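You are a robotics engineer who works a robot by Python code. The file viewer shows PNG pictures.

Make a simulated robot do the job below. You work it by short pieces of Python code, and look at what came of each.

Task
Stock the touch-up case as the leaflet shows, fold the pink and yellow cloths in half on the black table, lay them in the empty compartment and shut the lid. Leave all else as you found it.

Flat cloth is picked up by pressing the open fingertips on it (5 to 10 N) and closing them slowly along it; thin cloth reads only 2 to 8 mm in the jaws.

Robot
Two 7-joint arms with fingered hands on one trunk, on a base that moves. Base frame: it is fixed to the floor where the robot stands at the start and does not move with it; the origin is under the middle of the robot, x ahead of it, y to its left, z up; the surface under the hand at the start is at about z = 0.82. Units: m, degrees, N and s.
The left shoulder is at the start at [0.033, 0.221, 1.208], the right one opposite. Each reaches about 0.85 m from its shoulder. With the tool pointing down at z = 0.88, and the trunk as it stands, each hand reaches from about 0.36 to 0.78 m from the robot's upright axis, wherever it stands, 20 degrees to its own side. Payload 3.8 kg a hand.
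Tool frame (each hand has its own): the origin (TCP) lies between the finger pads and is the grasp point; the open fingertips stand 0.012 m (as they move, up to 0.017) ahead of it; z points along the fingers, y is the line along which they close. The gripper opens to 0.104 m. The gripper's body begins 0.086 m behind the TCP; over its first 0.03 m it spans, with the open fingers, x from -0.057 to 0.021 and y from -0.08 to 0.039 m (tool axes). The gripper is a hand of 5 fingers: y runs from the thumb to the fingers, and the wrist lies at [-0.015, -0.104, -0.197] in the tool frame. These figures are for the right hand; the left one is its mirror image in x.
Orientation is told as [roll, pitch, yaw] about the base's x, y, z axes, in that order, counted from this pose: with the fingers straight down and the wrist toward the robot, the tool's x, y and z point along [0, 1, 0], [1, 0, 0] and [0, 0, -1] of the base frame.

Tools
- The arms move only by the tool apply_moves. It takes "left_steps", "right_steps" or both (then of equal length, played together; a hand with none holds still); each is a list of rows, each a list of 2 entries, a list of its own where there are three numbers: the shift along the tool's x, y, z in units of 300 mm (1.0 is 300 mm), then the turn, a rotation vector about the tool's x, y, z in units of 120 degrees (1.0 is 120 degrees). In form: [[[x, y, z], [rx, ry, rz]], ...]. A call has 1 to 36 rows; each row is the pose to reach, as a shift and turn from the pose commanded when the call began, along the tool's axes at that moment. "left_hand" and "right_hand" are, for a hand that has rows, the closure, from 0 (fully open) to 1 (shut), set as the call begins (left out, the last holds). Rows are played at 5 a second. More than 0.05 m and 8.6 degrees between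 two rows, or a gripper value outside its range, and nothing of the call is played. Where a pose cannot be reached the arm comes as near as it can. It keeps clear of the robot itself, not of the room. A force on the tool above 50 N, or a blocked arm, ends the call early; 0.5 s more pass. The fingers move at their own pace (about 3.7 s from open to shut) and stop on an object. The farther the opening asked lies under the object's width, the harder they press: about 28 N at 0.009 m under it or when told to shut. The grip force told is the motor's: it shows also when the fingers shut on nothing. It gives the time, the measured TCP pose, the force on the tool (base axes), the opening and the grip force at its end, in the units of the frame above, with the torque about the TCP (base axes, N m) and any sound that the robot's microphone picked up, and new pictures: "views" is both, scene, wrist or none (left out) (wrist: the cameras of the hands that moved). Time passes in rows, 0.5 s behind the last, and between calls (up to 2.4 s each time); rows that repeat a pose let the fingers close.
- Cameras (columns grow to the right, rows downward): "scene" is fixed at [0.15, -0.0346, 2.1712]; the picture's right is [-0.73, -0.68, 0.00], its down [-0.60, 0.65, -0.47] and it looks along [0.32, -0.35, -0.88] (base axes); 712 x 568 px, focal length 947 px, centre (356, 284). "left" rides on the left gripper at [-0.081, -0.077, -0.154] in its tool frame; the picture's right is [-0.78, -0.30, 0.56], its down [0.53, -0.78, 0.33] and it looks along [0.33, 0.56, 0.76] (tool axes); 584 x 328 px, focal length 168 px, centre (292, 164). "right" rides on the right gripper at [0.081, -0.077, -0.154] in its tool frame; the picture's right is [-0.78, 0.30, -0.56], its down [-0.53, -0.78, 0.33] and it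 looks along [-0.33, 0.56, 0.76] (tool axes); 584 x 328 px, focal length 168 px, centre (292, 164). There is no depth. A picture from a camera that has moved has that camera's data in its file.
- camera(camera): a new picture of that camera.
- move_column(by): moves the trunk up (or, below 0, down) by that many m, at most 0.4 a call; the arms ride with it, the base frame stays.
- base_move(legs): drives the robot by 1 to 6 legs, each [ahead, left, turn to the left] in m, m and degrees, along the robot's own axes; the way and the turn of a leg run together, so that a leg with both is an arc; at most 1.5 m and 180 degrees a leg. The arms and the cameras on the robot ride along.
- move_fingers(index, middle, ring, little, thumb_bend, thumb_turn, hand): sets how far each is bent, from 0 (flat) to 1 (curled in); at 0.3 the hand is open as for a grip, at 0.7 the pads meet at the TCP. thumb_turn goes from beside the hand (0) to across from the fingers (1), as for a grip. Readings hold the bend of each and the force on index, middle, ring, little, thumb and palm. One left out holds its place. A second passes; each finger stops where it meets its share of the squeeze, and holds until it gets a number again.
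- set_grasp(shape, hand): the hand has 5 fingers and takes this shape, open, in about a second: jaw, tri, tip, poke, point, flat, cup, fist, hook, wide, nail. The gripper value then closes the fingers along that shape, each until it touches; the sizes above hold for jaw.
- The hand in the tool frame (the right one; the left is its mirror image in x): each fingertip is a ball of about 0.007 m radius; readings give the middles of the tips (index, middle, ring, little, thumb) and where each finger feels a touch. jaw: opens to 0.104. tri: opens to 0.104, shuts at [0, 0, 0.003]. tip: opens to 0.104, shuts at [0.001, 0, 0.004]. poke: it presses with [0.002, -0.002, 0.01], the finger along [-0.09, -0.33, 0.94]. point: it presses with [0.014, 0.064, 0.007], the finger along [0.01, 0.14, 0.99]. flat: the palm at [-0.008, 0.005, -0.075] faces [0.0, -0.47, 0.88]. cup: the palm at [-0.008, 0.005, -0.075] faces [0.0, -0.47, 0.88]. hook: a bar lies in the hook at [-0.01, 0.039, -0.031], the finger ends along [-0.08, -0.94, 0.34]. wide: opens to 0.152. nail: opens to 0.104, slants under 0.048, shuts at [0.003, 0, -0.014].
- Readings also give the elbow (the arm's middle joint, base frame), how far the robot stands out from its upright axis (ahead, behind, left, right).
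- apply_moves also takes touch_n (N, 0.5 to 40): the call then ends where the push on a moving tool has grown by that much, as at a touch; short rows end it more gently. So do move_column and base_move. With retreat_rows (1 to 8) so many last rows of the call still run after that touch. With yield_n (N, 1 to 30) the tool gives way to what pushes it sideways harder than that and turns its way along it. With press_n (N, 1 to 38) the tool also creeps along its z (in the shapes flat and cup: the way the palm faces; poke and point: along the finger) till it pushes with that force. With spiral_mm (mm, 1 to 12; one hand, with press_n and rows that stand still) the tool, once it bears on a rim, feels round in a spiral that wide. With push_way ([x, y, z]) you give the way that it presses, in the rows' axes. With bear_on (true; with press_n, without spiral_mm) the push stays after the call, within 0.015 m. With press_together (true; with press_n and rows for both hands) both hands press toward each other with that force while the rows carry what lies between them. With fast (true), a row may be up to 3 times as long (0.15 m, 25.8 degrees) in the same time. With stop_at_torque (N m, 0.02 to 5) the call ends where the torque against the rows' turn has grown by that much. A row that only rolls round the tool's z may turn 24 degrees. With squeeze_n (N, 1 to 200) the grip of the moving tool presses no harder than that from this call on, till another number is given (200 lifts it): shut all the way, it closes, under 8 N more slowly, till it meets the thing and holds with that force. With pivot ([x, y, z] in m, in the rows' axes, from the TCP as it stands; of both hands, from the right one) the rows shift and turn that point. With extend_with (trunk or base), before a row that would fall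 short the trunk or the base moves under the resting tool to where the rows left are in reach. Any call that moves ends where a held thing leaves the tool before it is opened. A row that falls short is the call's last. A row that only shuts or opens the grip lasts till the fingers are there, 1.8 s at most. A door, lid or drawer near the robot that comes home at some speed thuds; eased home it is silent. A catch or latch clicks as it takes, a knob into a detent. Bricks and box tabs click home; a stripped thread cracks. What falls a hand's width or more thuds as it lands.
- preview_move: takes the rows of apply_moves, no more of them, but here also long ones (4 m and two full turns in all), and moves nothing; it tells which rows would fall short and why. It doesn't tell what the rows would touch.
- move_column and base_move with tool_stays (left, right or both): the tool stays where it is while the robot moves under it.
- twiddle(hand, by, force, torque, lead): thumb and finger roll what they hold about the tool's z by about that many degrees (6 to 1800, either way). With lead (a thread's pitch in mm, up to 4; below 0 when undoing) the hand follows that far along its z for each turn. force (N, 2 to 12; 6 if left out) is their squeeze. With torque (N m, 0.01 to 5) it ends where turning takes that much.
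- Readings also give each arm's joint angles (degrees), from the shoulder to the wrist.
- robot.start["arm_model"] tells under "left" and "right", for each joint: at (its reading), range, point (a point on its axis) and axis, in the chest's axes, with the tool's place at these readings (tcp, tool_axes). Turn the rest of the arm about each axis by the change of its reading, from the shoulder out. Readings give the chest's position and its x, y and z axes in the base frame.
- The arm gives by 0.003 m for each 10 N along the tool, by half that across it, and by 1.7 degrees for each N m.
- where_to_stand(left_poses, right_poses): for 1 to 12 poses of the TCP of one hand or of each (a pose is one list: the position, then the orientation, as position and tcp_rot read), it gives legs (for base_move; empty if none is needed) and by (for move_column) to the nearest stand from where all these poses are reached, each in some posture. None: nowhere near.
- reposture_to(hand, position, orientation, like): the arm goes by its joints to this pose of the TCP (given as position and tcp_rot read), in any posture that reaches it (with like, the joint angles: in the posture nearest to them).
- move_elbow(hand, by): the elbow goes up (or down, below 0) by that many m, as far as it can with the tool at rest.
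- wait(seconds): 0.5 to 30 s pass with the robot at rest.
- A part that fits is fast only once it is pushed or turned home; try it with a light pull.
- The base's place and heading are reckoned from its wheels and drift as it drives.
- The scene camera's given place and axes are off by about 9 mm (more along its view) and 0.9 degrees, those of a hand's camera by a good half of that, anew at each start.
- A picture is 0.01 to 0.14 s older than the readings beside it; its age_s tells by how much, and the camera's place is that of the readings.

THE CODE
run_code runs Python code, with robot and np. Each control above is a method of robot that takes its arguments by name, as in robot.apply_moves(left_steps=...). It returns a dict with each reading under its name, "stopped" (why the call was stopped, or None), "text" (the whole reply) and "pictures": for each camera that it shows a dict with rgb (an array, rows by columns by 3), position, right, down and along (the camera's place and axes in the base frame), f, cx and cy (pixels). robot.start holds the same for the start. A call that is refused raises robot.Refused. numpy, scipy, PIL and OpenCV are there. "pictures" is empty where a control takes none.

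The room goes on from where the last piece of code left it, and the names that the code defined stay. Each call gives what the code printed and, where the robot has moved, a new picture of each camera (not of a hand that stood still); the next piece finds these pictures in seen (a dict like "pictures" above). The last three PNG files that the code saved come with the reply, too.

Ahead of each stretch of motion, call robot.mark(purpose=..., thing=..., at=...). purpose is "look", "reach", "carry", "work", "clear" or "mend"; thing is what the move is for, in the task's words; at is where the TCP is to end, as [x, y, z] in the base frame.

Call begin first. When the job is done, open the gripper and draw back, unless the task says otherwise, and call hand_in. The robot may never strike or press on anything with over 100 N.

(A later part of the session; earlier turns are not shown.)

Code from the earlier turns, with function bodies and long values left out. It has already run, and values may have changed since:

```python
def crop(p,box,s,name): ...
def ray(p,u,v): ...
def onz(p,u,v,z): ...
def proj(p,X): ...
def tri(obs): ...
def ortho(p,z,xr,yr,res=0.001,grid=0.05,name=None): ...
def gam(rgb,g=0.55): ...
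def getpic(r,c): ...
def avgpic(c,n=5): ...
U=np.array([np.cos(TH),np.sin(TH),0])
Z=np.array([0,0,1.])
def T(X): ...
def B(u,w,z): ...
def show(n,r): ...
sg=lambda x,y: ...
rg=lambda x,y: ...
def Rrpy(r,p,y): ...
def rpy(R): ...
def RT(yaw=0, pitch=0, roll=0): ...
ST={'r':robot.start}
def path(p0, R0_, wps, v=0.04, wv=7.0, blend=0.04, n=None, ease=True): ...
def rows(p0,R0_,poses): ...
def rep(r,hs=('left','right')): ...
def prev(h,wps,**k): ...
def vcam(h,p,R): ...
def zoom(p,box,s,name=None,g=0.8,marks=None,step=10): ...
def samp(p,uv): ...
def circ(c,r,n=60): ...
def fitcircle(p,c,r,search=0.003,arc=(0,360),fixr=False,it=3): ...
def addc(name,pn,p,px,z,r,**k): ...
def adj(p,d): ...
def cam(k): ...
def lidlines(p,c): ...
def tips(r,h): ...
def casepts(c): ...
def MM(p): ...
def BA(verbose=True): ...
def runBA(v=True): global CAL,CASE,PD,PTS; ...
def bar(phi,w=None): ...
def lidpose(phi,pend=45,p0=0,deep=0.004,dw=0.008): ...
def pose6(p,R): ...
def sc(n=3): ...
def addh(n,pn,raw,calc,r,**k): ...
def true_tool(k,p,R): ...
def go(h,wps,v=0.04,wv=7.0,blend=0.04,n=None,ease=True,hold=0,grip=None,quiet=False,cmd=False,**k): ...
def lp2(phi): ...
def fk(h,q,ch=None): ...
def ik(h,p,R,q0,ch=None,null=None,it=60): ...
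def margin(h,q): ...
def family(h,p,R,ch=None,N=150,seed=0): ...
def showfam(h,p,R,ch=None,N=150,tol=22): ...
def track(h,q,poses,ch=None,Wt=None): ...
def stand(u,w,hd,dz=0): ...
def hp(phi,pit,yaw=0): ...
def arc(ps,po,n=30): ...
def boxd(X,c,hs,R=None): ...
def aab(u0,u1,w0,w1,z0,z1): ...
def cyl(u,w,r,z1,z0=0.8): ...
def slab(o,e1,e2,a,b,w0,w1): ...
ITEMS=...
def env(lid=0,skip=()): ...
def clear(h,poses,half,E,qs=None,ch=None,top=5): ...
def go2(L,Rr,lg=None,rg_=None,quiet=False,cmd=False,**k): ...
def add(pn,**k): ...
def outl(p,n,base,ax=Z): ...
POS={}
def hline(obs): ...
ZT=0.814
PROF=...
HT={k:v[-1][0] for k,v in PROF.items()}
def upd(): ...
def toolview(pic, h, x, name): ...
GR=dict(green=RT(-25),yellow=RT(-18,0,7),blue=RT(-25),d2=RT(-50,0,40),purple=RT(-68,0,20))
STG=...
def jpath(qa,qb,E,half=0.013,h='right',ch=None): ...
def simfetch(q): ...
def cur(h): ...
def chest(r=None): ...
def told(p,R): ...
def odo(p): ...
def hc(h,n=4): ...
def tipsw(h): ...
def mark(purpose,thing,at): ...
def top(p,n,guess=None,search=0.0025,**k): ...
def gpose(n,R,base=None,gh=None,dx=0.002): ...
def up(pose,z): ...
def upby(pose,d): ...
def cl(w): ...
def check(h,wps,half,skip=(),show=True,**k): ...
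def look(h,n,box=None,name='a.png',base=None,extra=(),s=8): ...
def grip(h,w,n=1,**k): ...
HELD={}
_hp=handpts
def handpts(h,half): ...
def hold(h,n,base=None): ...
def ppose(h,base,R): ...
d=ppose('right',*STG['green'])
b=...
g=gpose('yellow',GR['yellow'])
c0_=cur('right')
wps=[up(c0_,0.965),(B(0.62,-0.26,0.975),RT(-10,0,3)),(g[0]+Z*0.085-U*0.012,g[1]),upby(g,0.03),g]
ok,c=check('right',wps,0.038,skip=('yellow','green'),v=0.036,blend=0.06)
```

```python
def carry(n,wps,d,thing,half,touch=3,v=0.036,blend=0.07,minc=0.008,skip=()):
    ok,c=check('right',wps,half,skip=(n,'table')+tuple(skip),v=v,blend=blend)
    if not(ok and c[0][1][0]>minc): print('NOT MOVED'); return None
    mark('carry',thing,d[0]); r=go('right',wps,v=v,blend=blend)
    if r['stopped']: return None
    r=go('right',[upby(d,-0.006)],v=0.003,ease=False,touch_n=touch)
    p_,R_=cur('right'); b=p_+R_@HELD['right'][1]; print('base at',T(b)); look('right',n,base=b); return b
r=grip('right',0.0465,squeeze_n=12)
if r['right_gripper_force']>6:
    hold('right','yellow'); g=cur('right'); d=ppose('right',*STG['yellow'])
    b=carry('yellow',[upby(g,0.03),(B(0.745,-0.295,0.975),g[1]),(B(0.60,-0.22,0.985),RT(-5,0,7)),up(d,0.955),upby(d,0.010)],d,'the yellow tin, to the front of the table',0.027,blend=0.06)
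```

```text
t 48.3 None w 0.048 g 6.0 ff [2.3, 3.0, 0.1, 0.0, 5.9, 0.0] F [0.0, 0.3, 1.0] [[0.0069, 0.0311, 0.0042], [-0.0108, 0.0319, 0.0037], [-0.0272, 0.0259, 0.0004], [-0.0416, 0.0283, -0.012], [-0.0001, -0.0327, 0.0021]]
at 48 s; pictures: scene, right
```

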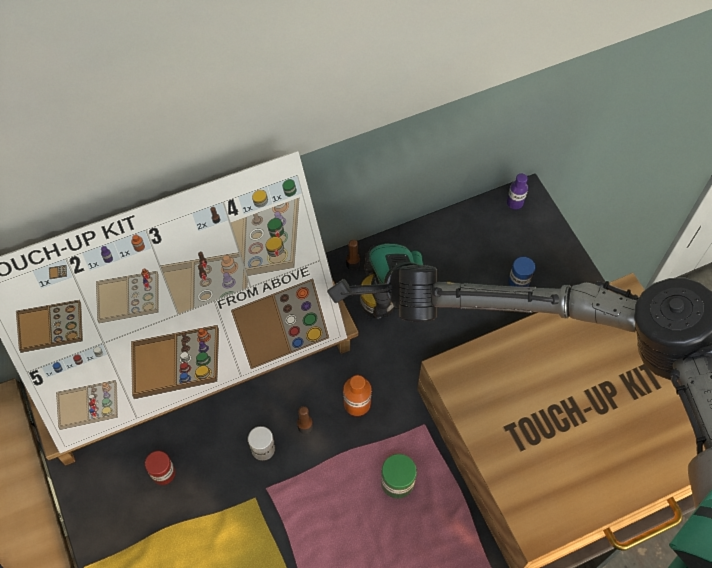

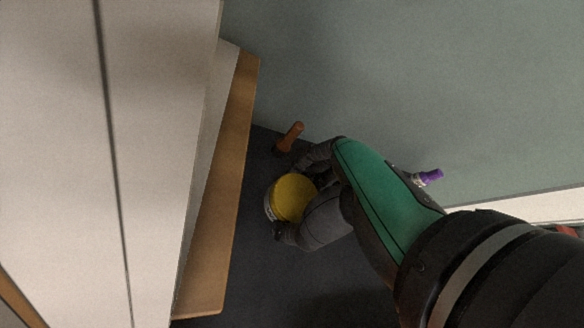

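```python
r=grip('right',0.0425,squeeze_n=12)
if r['right_gripper_force']>8:
    hold('right','yellow'); g=cur('right'); d=ppose('right',*STG['yellow'])
    b=carry('yellow',[upby(g,0.03),(B(0.745,-0.295,0.975),g[1]),(B(0.60,-0.22,0.985),RT(-5,0,7)),up(d,0.955),upby(d,0.010)],d,'the yellow tin, to the front of the table',0.027,blend=0.06)
```

```text
t 49.0 None w 0.0465 g 11.8 ff [5.5, 5.3, 0.5, 0.1, 11.2, 0.0] F [0.2, 0.4, 1.3] [[0.0062, 0.0316, 0.0037], [-0.0116, 0.0318, 0.0036], [-0.0272, 0.0259, 0.0004], [-0.0427, 0.0278, -0.0125], [0.0012, -0.0327, 0.0025]]
18 rows ['every row is in reach'] [('d2', (0.017, 0, 3)), ('leaflet', (0.024, 0, 48)), ('shelf', (0.036, 6, 49)), ('lid', (0.041, 7, 53))] q [  83.   37. -104.  115.   33.  -70.   99.] minmarg 22.0 q6 80.0
t 53.0 stopped: None
right T [ 0.483  -0.0762  0.8632] rpy [7.1, 0.2, -2.9] F [0.2, 0.1, -0.5] w 0.0462 g 11.6 elbow [ 0.4494 -0.4621  1.148 ] q [82.7, 36.7, -103.5, 114.8, 33.3, -69.5, 98.6] ff [5.5, 5.3, 0.8, 0.0, 11.5, 0.0]
    right joints allow a turn about the tool's z of: [100.0, -60.0]
    robot x, y, heading: [-0.0419, -0.2273, -0.1]
    chest position: [-0.0496, -0.2271, 1.2095]
t 54.8 stopped: stopped in row 6 (right hand): the force on the tool changed by as much as was asked; the commanded pose now lies on the row's line, as far along as the tool got
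right T [ 0.4826 -0.0763  0.8521] rpy [7.1, 0.1, -2.9] F [0.2, 0.0, 0.0] w 0.0465 g 12.4 elbow [ 0.4489 -0.4588  1.1439] q [82.3, 36.2, -104.8, 113.8, 32.1, -68.5, 99.6] ff [5.7, 5.5, 0.8, 0.0, 11.6, 0.1]
    right joints allow a turn about the tool's z of: [100.0, -60.0]
    robot x, y, heading: [-0.0419, -0.2273, -0.1]
    chest position: [-0.0496, -0.2272, 1.2091]
    stopped in row 6 (right hand): the force on the tool changed by as much as was asked; the commanded pose now lies on the row's line, as far along as the tool got
base at [ 0.4847 -0.0849  0.8162]
at 55 s; pictures: scene, right, a.png
```

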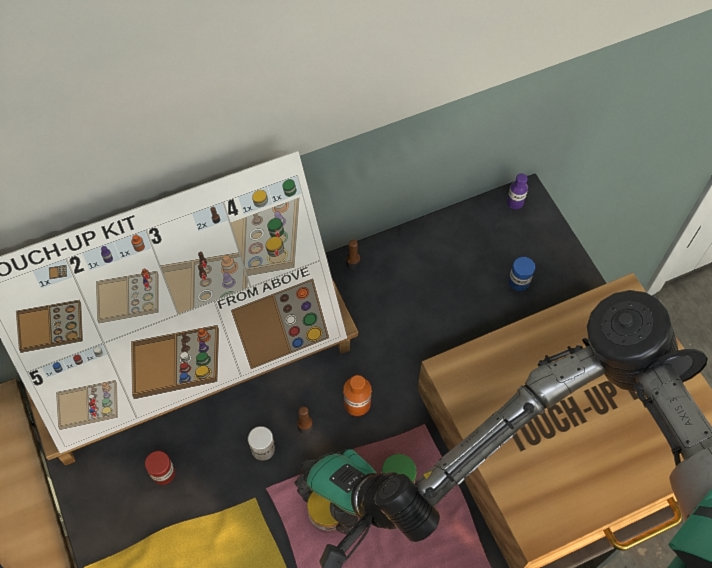

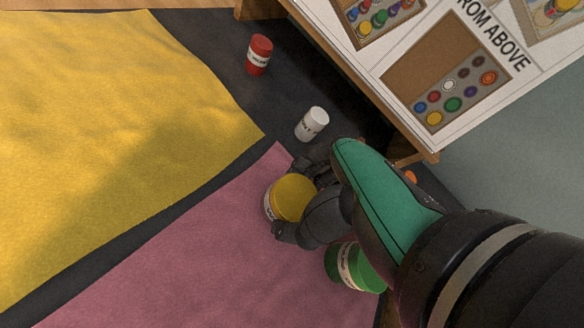

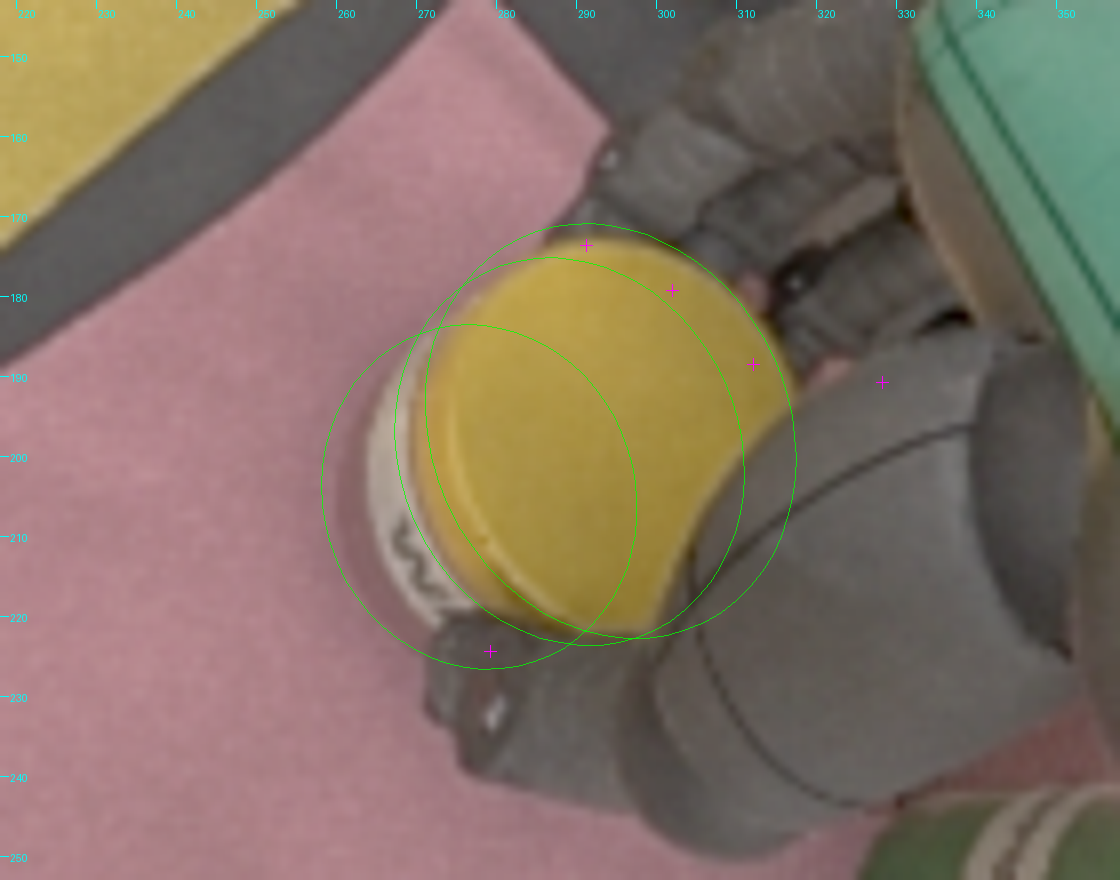

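```python
def letgo(n,b,w,thing):
    POS[n]=b.copy(); HELD.pop('right',None); upd(); mark('clear',thing,upby(cur('right'),0.08)[0]); return grip('right',w)
def reach(n,wps,w,thing,skip=(),v=0.036,blend=0.06,minc=0.008,half=None):
    ok,c=check('right',wps,half or w/2,skip=(n,)+tuple(skip),v=v,blend=blend)
    if not(ok and c[0][1][0]>minc): print('NOT MOVED'); return None
    mark('reach',thing,wps[-1][0]); r=go('right',wps,v=v,blend=blend,grip=cl(w)); return look('right',n)
letgo('yellow',b,0.065,'the yellow tin')
g=gpose('blue',GR['blue']); c0_=cur('right')
# keep the fingers wide till they are above the tin, then narrow them on the way
p=reach('blue',[up(c0_,0.965),up(g,0.985),g],0.062,'the blue pot',skip=('yellow',))
```

```text
t 56.0 None w 0.066 g 0.0 ff [0.0, 0.0, 0.0, 0.0, 0.1, 0.0] F [0.0, 0.1, 0.4] [[0.0058, 0.0389, 0.0042], [-0.0111, 0.0381, 0.0044], [-0.0268, 0.0399, -0.0003], [-0.0435, 0.0413, -0.0125], [-0.0006, -0.0415, 0.003]]
23 rows ['every row is in reach'] [('table', (0.026, 22, 24)), ('lid', (0.04, 20, 27)), ('cB', (0.048, 22, 27)), ('div', (0.05, 22, 27))] q [  85.   78. -104.   93.   45.  -56.   85.] minmarg 18.0 q6 78.0
t 61.0 stopped: None
right T [ 0.7046 -0.5049  0.8527] rpy [0.1, -0.1, -48.1] F [-0.2, 0.1, 0.5] w 0.0632 g 0.0 elbow [ 0.3525 -0.6411  1.1839] q [84.1, 78.1, -103.5, 93.5, 45.1, -55.9, 84.9] ff [0.1, 0.0, 0.0, 0.1, 0.0, 0.0]
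    right joints allow a turn about the tool's z of: [110.0, -40.0]
    robot x, y, heading: [-0.0419, -0.2273, -0.1]
    chest position: [-0.0498, -0.2273, 1.2096]
at 61 s; pictures: scene, right, a.png
```

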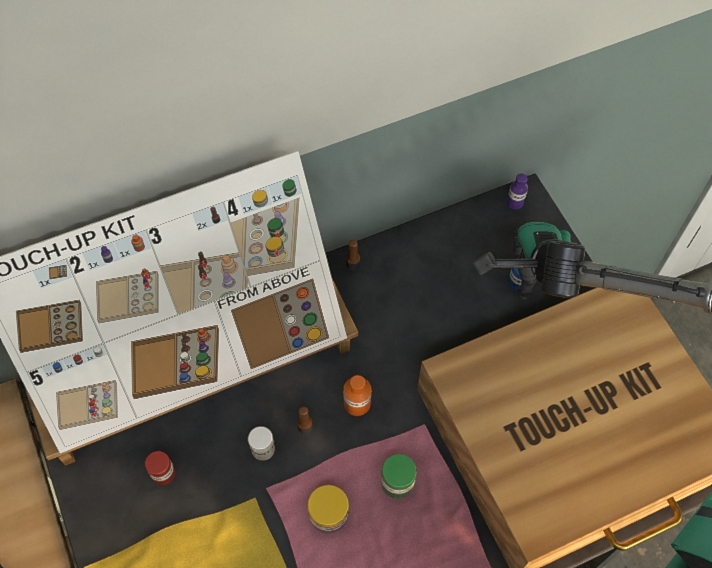

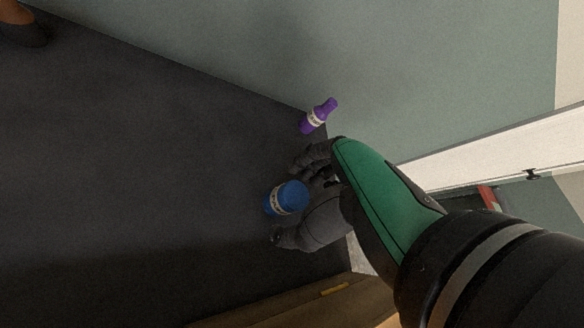

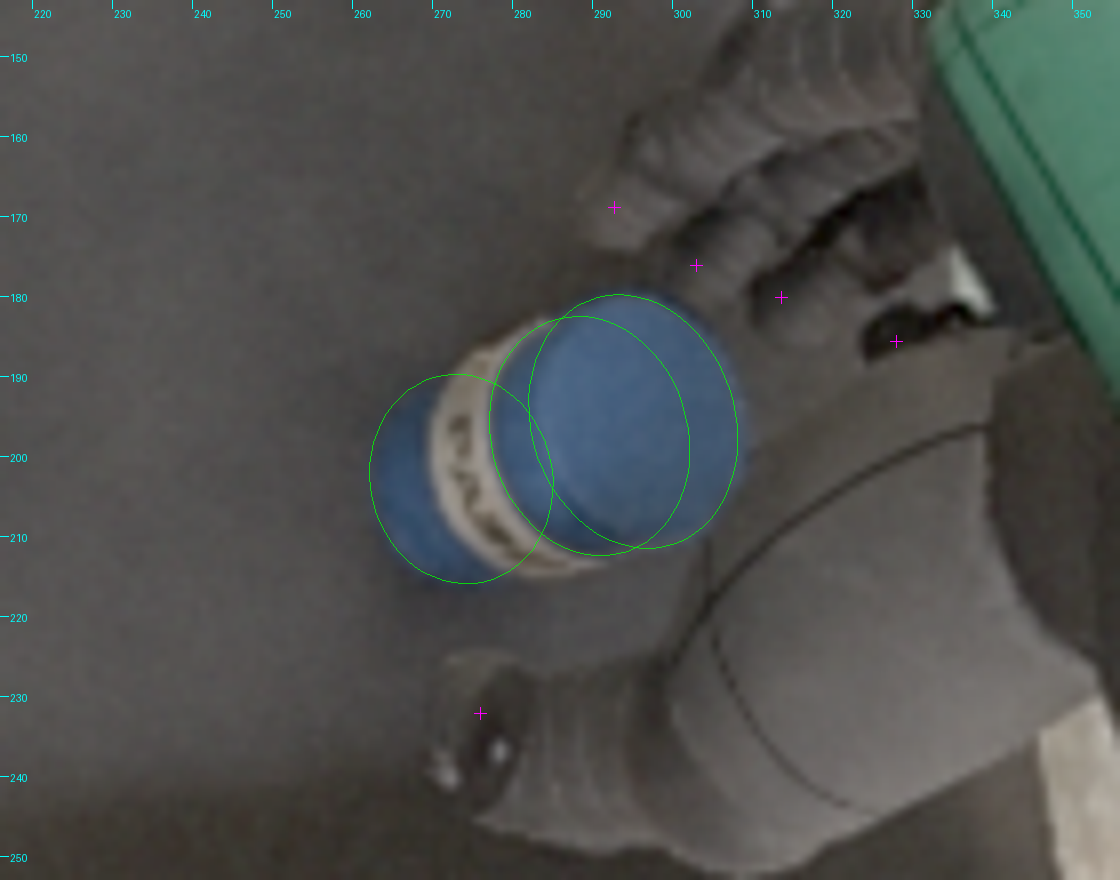

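```python
r=grip('right',0.0225,squeeze_n=11)
if r['right_gripper_force']>7:
    hold('right','blue'); g=cur('right'); d=ppose('right',B(0.475,0.05,ZT+0.002),RT(28))
    b=carry('blue',[up(g,0.99),(B(0.54,-0.17,0.985),RT(10)),up(d,0.95),upby(d,0.010)],d,'the blue pot, to the front of the table',0.016,blend=0.06)
```

```text
t 62.5 None w 0.0267 g 11.0 ff [6.1, 3.5, 0.0, 0.0, 9.0, 0.1] F [-0.2, 0.0, 0.5] [[0.0057, 0.0212, 0.0043], [-0.0113, 0.0191, 0.0042], [-0.0271, 0.0125, 0.0013], [-0.0427, 0.0149, -0.0124], [0.0007, -0.0216, 0.003]]
26 rows ['every row is in reach'] [('lid', (0.034, 11, 55)), ('orange', (0.059, 13, 56)), ('cB', (0.061, 0, 27)), ('yellow', (0.062, 19, 52))] q [  84.    9. -102.   88.   41.  -71.   87.] minmarg 20.0 q6 85.0
t 68.2 stopped: None
right T [0.4729 0.0572 0.864 ] rpy [-0.1, 0.0, 5.1] F [0.0, -0.1, -0.1] w 0.0254 g 9.8 elbow [ 0.4363 -0.3188  1.1479] q [84.6, 8.6, -102.6, 87.4, 41.9, -70.2, 87.6] ff [5.6, 3.2, 0.0, 0.0, 9.2, 0.0]
    right joints allow a turn about the tool's z of: [70.0, -120.0]
    robot x, y, heading: [-0.0419, -0.2273, -0.1]
    chest position: [-0.0497, -0.2269, 1.2088]
t 70.0 stopped: stopped in row 6 (right hand): the force on the tool changed by as much as was asked; the commanded pose now lies on the row's line, as far along as the tool got
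right T [0.472  0.0568 0.8535] rpy [0.0, 0.0, 5.1] F [-0.3, -0.3, 2.0] w 0.0242 g 10.7 elbow [ 0.4339 -0.3189  1.1419] q [83.4, 8.4, -103.0, 86.8, 40.8, -69.6, 88.0] ff [5.5, 3.2, 0.0, 0.0, 9.4, 0.0]
    right joints allow a turn about the tool's z of: [70.0, -120.0]
    robot x, y, heading: [-0.0419, -0.2273, -0.1]
    chest position: [-0.0497, -0.2268, 1.2088]
    stopped in row 6 (right hand): the force on the tool changed by as much as was asked; the commanded pose now lies on the row's line, as far along as the tool got
base at [0.4751 0.0501 0.8148]
at 70 s; pictures: scene, right, a.png
```

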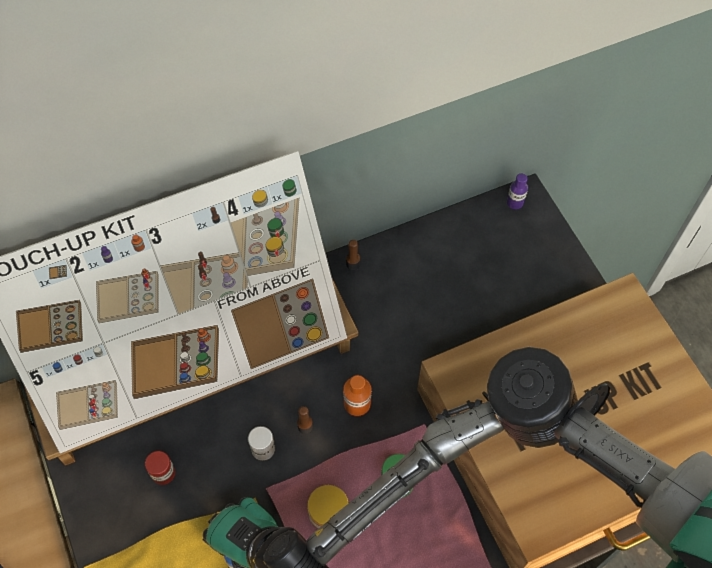

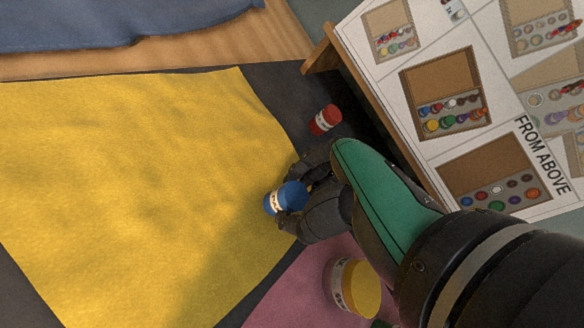

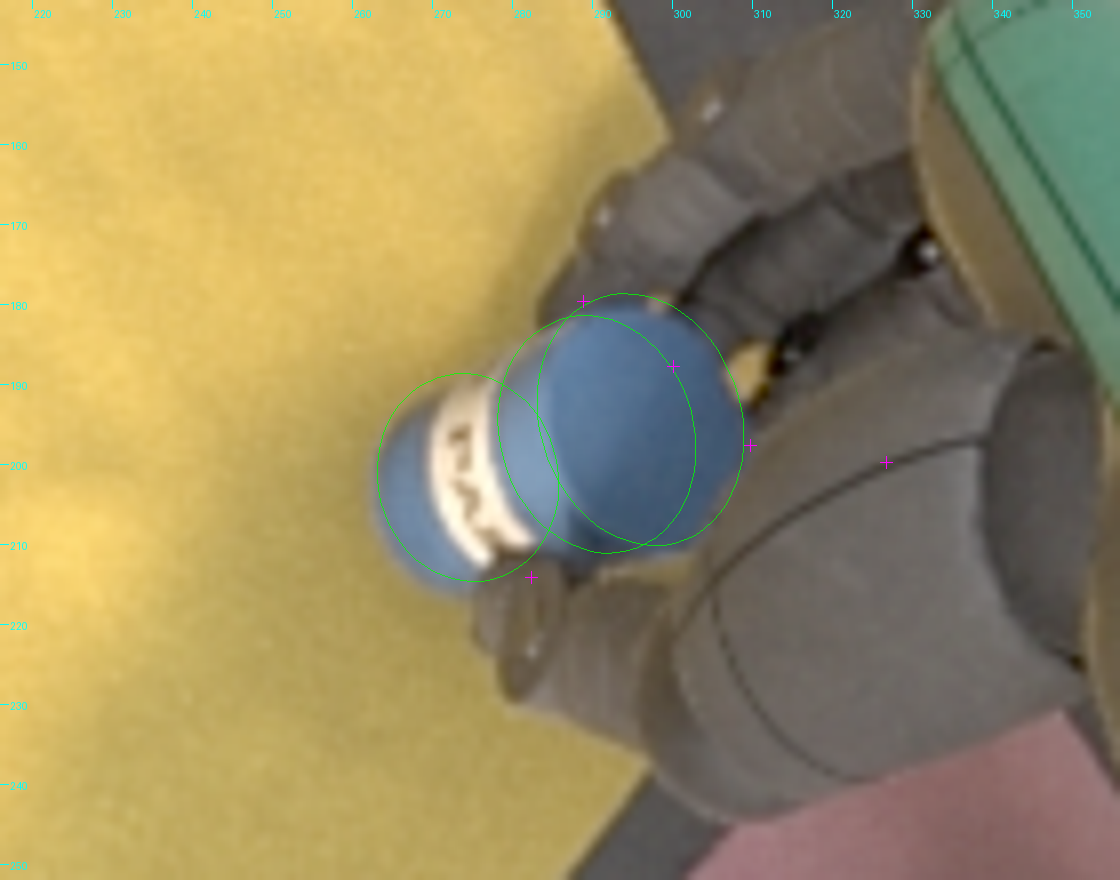

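```python
POS['blue']=b.copy(); HELD.pop('right',None); upd()
sh=fk('right',ST['r']['right_joint angles'])[2][1]
for n,ro,hf in (('d2',40,0.013),('purple',20,0.02)):
    E=env(0,('d2','purple','table')); res=[]
    for u in (0.572,0.585,0.60,0.62):
        for w in np.arange(-0.16,0.22,0.01):
            b_=B(u,w,ZT); di=min(np.hypot(u-v[0],w-v[1])-v[2] for k,v in ITEMS.items() if k not in('d2','purple'))
            if di<0.03: continue
            pv=max(clear('right',[gpose(n,RT(y),b_)],hf,E,top=1)[0][1][0] for y in (-15,0,15,30))
            for yaw in range(-70,41,10):
                g=gpose(n,RT(yaw,0,ro),b_); wr=g[0]+g[1]@np.array([-0.015,-0.104,-0.197])
                if np.linalg.norm(wr-sh)>0.595: continue
                c=clear('right',[g],hf,E,top=1)[0]; res.append((min(c[1][0],pv),u,round(w,2),yaw,c[0],c[1][0],pv))
    res.sort(key=lambda a:-a[0]); print(n); seen_=set()
    for a in res:
        k=(round(a[2]/0.05),a[3]//30)
        if k not in seen_ and a[0]>0.008: seen_.add(k); print('  ',a)
```

```text
d2
   (0.033, 0.572, np.float64(0.06), -50, 'white', 0.033, 0.035)
   (0.026, 0.572, np.float64(0.06), 40, 'red', 0.026, 0.035)
   (0.025, 0.572, np.float64(0.08), -50, 'blue', 0.032, 0.025)
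   (0.025, 0.572, np.float64(0.08), -30, 'red', 0.031, 0.025)
   (0.024, 0.572, np.float64(0.07), -30, 'white', 0.024, 0.032)
   (0.024, 0.572, np.float64(0.08), 0, 'white', 0.024, 0.025)
   (0.021, 0.572, np.float64(0.07), 20, 'white', 0.021, 0.032)
   (0.018, 0.572, np.float64(0.03), -70, 'white', 0.023, 0.018)
   (0.018, 0.572, np.float64(0.14), -30, 'red', 0.019, 0.018)
   (0.015, 0.572, np.float64(0.08), 30, 'red', 0.015, 0.025)
   (0.013, 0.585, np.float64(0.02), 40, 'white', 0.013, 0.013)
   (0.013, 0.62, np.float64(0.02), 10, 'shelf', 0.013, 0.014)
   (0.012, 0.572, np.float64(0.18), -10, 'red', 0.012, 0.031)
   (0.011, 0.572, np.float64(0.02), -70, 'white', 0.018, 0.011)
   (0.011, 0.572, np.float64(0.02), -60, 'white', 0.016, 0.011)
purple
   (0.026, 0.572, np.float64(0.04), 40, 'white', 0.029, 0.026)
   (0.024, 0.572, np.float64(0.05), 20, 'white', 0.024, 0.025)
   (0.022, 0.572, np.float64(0.06), -40, 'white', 0.022, 0.025)
   (0.022, 0.572, np.float64(0.07), -30, 'white', 0.022, 0.025)
   (0.018, 0.6, np.float64(0.02), 30, 'leaflet', 0.018, 0.02)
   (0.017, 0.572, np.float64(0.08), -30, 'red', 0.029, 0.017)
   (0.014, 0.572, np.float64(0.08), 0, 'red', 0.014, 0.017)
   (0.013, 0.62, np.float64(0.02), 10, 'leaflet', 0.015, 0.013)
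at 70 s; pictures: none, as the robot has not moved
```

```python
def gpose2(n,R,gh,base=None,c=(-0.0015,0,0.0035)):
    b=POS[n] if base is None else base; return (b+Z*gh-R@np.array(c),R)
letgo('blue',b,0.044,'the blue pot')
look('right','blue',name='b.png')
g=gpose2('d2',GR['d2'],0.052); c0_=cur('right'); pre=(g[0]-g[1][:,2]*0.07,g[1])
wps=[up(c0_,0.945),(B(0.58,-0.16,0.975),RT(-10,0,15)),(B(0.715,-0.315,0.965),RT(-45,0,36)),pre,(g[0]-g[1][:,2]*0.028,g[1])]
p=reach('d2',wps,0.038,'the dauber at the back',skip=('blue',),blend=0.05,v=0.036)
```

```text
t 71.5 None w 0.0434 g 0.1 ff [0.0, 0.0, 0.0, 0.0, 0.1, 0.1] F [0.0, -0.1, 0.5] [[0.007, 0.0292, 0.0037], [-0.0111, 0.0294, 0.0037], [-0.0273, 0.0294, 0.0007], [-0.0421, 0.0315, -0.0126], [0.0001, -0.03, 0.0035]]
21 rows ['every row is in reach'] [('wall', (0.025, 20, 3)), ('table', (0.04, 0, 24)), ('leaflet', (0.04, 20, 48)), ('shelf', (0.041, 20, 27))] q [ 81.  47. -99.  74.  29. -54. 144.] minmarg 26.0 q6 82.0
t 76.1 stopped: None
right T [ 0.8246 -0.2873  0.8906] rpy [39.9, 0.1, -73.0] F [-0.5, 0.8, 0.9] w 0.0384 g 0.1 elbow [ 0.4329 -0.5182  1.1379] q [77.2, 47.9, -92.4, 74.4, 26.5, -55.8, 141.2] ff [0.0, 0.0, 0.0, 0.0, 0.0, 0.1]
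    right joints allow a turn about the tool's z of: [80.0, -70.0]
    robot x, y, heading: [-0.0419, -0.2273, -0.1]
    chest position: [-0.0494, -0.2269, 1.2083]
at 76 s; pictures: scene, right, b.png, a.png
```

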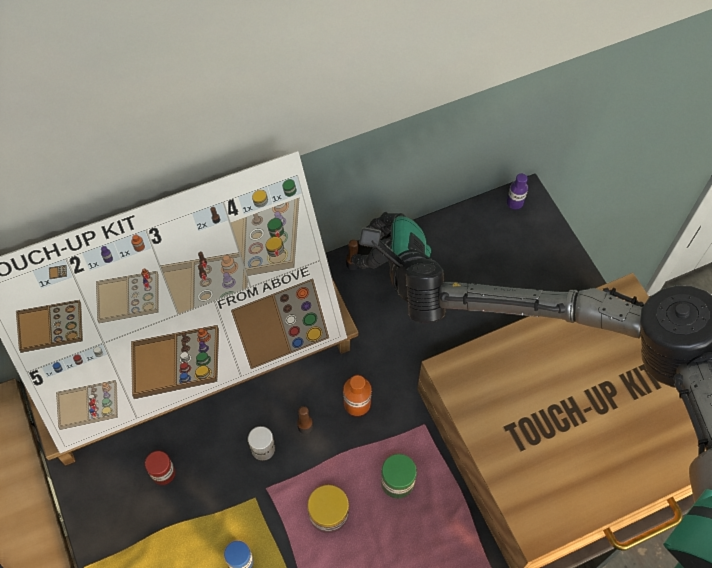

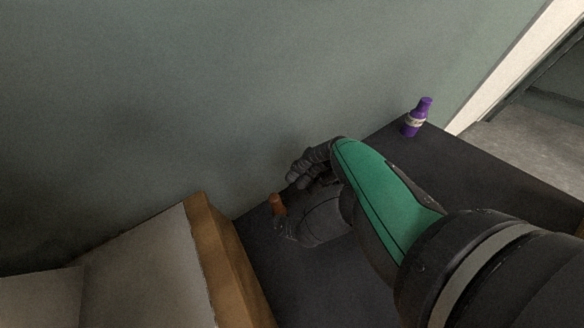

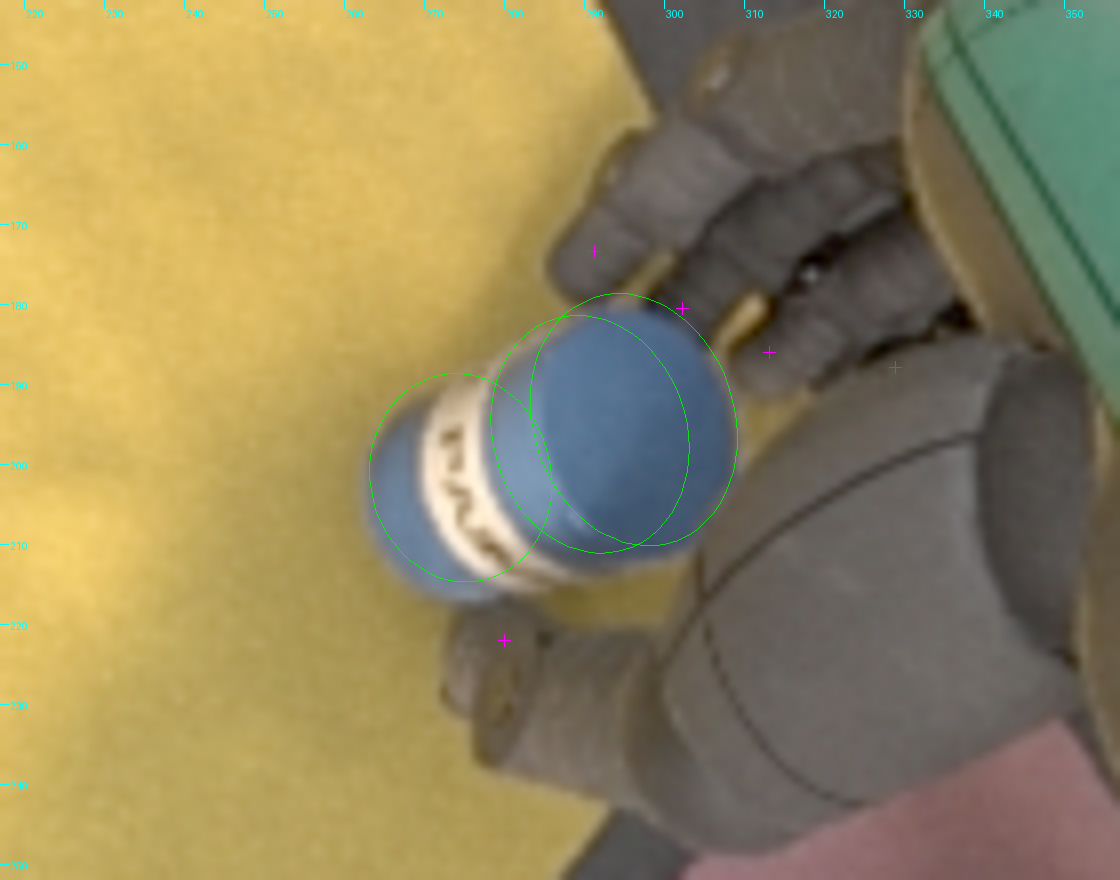

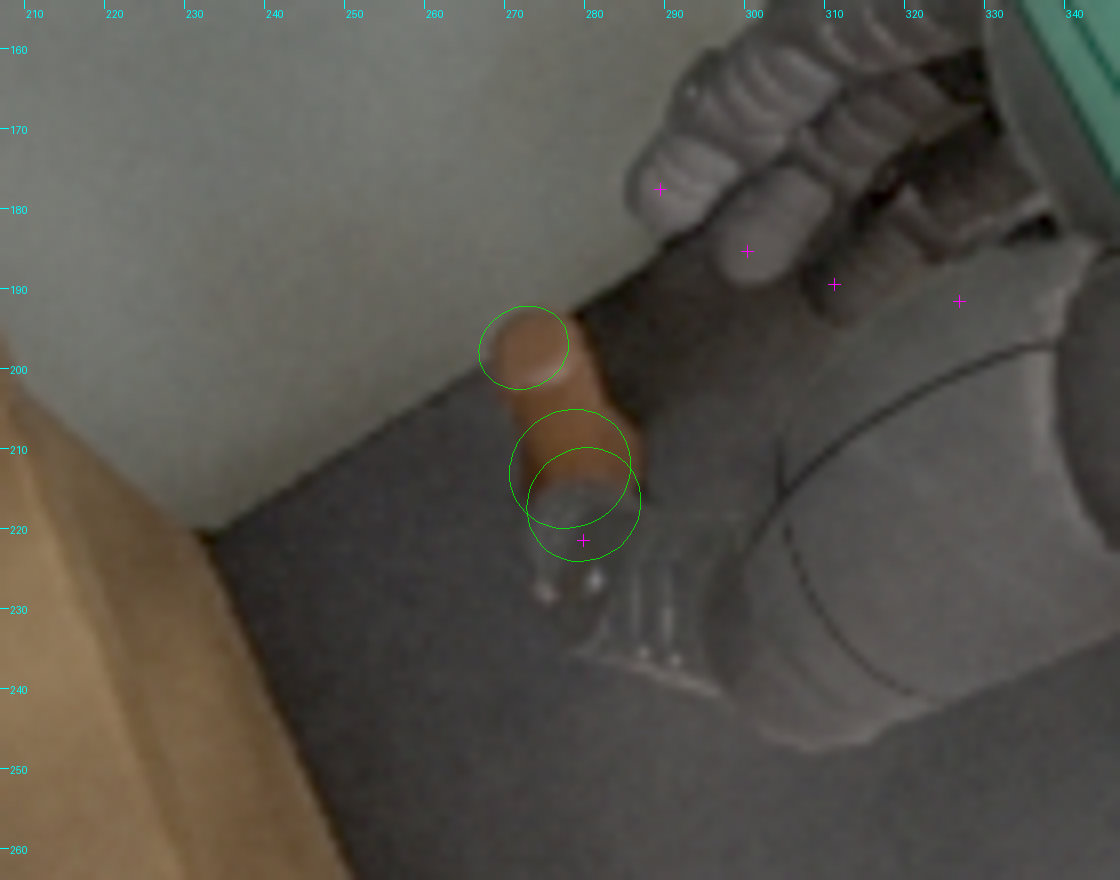

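```python
nb=onz(p,274.0,197.4,ZT+HT['d2'])-Z*HT['d2']; print(T(nb-POS['d2'])); POS['d2']=nb; upd()
g=gpose2('d2',GR['d2'],0.052)
ok,c=check('right',[g],0.015,skip=('d2',),n=5)
r=go('right',[g],n=5,grip=cl(0.028),quiet=False); p=look('right','d2',name='b.png')
if not r['stopped'] and np.linalg.norm(r['right_contact_force'])<3:
    r=grip('right',0.0,squeeze_n=7,n=2); p=look('right','d2')
```

```text
[-0.0011 -0.0015  0.    ]
5 rows ['every row is in reach'] [('wall', (0.014, 4, 3)), ('leaflet', (0.022, 4, 48)), ('table', (0.03, 4, 12)), ('shelf', (0.034, 4, 27))] q [ 76.  42. -93.  66.  26. -52. 142.] minmarg 30.0 q6 55.0
t 77.4 stopped: None
right T [ 0.8394 -0.2751  0.8696] rpy [39.9, 0.1, -72.9] F [-0.3, 0.7, 1.2] w 0.0295 g 0.1 elbow [ 0.4381 -0.492   1.1261] q [75.3, 42.3, -92.1, 65.7, 26.0, -52.5, 140.9] ff [0.0, 0.0, 0.0, 0.0, 0.0, 0.0]
    right joints allow a turn about the tool's z of: [60.0, -60.0]
    robot x, y, heading: [-0.0419, -0.2273, -0.1]
    chest position: [-0.0495, -0.227, 1.2083]
t 79.2 None w 0.0071 g 5.0 ff [3.5, 1.4, 0.0, 0.0, 4.7, 0.1] F [-0.3, 0.6, 1.7] [[0.0052, 0.0094, 0.0042], [-0.0108, 0.0088, 0.0037], [-0.0272, 0.003, 0.0005], [-0.0418, 0.0056, -0.0122], [0.0001, -0.0142, 0.0027]]
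at 79 s; pictures: scene, right, b.png, a.png
```

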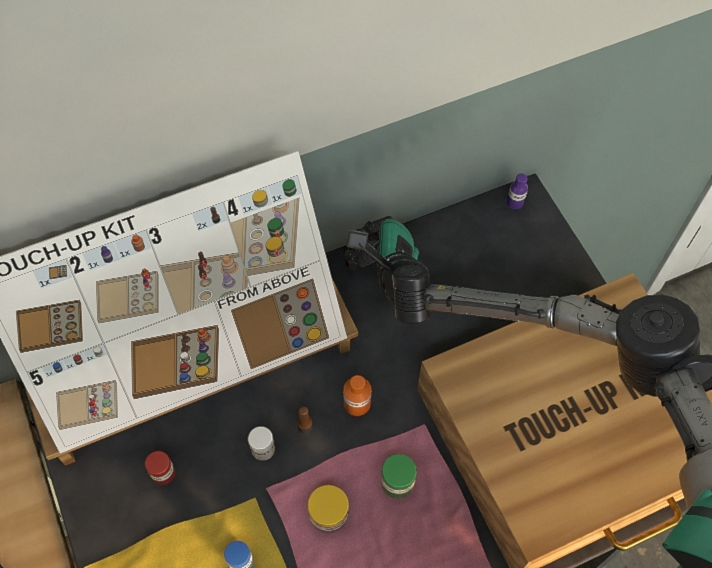

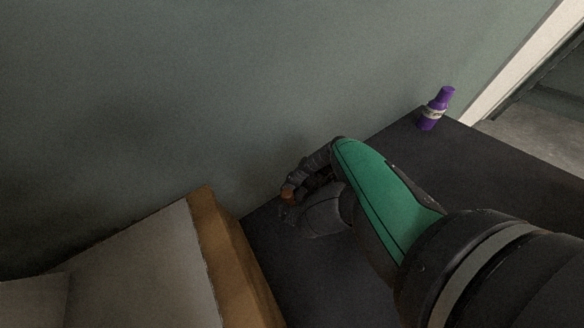

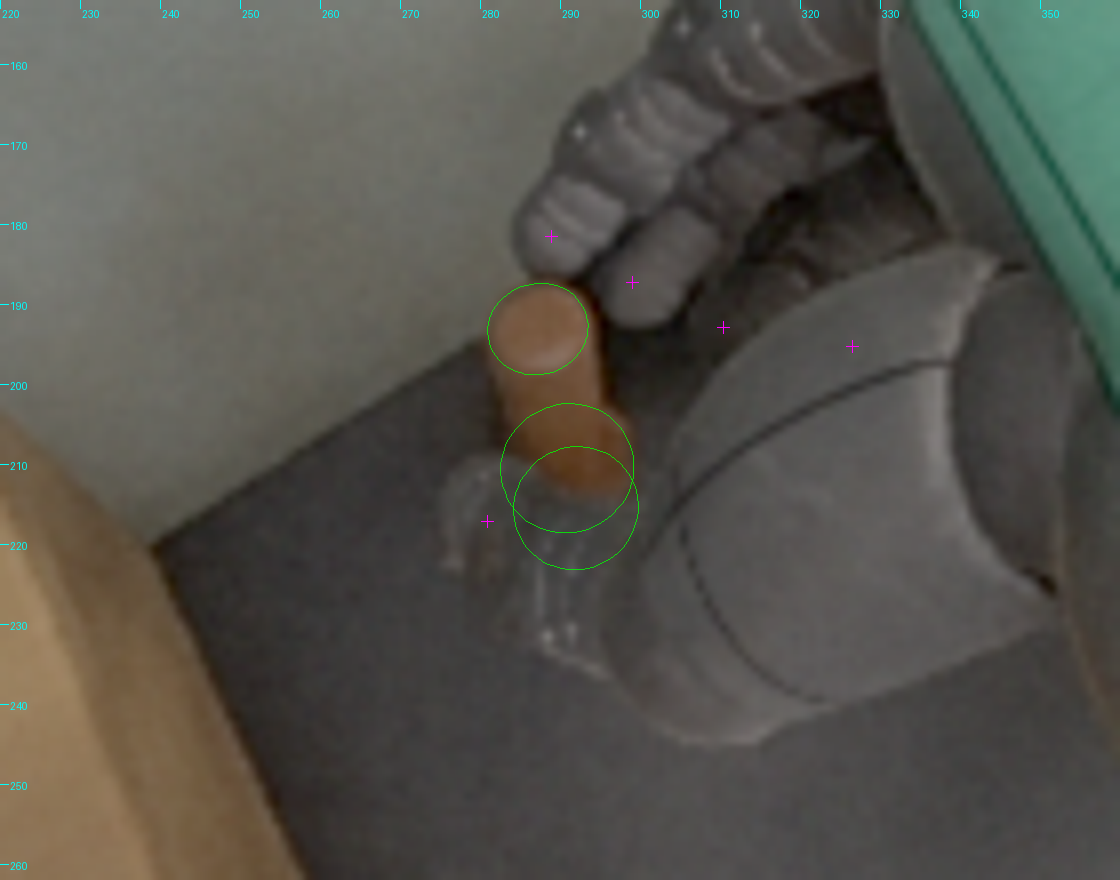

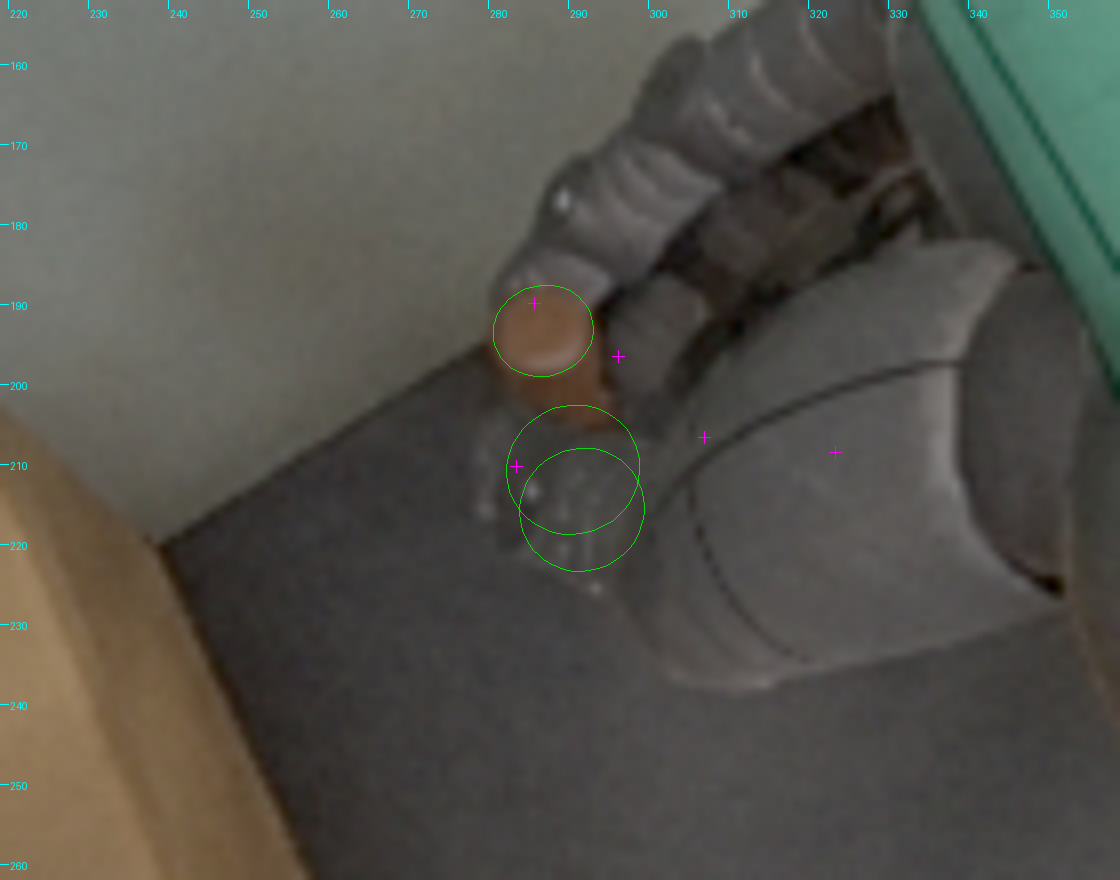

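```python
hold('right','d2'); g=cur('right'); d=ppose('right',B(0.573,0.072,ZT),RT(-8,0,40))
wps=[(g[0]+Z*0.012-U*0.004,g[1]),(B(0.79,-0.315,0.94),g[1]),(B(0.68,-0.30,0.995),RT(-42,0,40)),(B(0.575,-0.13,0.995),RT(-20,0,40)),up(d,0.975),upby(d,0.012)]
ok,c=check('right',wps,0.006,skip=('d2','table'),v=0.033,blend=0.05)
if ok and c[0][1][0]>0.008:
    mark('carry','the dauber, to the front of the table',d[0]); r=go('right',wps,v=0.033,blend=0.05)
    p_,R_=cur('right'); b=p_+R_@HELD['right'][1]; p=look('right','d2',base=b)
    pl_=hc('left'); uv=proj(pl_,b+Z*0.03); zoom(pl_,(int(uv[0])-45,int(uv[1])-40,int(uv[0])+45,int(uv[1])+40),11,'b.png',g=0.55,marks=outl(pl_,'d2',b))
    s=sc(); uv=proj(s,b+Z*0.03); zoom(s,(int(uv[0])-45,int(uv[1])-40,int(uv[0])+45,int(uv[1])+40),11,'c.png',g=0.55,marks=outl(s,'d2',b))
```

```text
24 rows ['every row is in reach'] [('wall', (0.02, 0, 3)), ('leaflet', (0.024, 0, 48)), ('white', (0.025, 23, 21)), ('shelf', (0.038, 0, 27))] q [ 75.  17. -96.  84.  19. -59. 137.] minmarg 18.0 q6 75.0
t 81.6 stopped: stopped in row 10 (right hand): the held thing left the tool; the commanded pose is now the measured one
right T [ 0.641  -0.2326  0.9946] rpy [40.3, -0.4, -57.8] F [0.0, 0.5, 1.0] w 0.0 g 3.7 elbow [ 0.3916 -0.603   1.177 ] q [83.6, 67.6, -90.6, 124.5, 27.2, -73.8, 140.2] ff [0.0, 0.0, 0.0, 0.0, 0.1, 0.0]
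    right joints allow a turn about the tool's z of: [60.0, -80.0]
    robot x, y, heading: [-0.0419, -0.2273, -0.1]
    chest position: [-0.0491, -0.2268, 1.2078]
    heard: thud
    stopped in row 10 (right hand): the held thing left the tool; the commanded pose is now the measured one
at 83 s; pictures: scene, right, a.png, b.png, c.png
```

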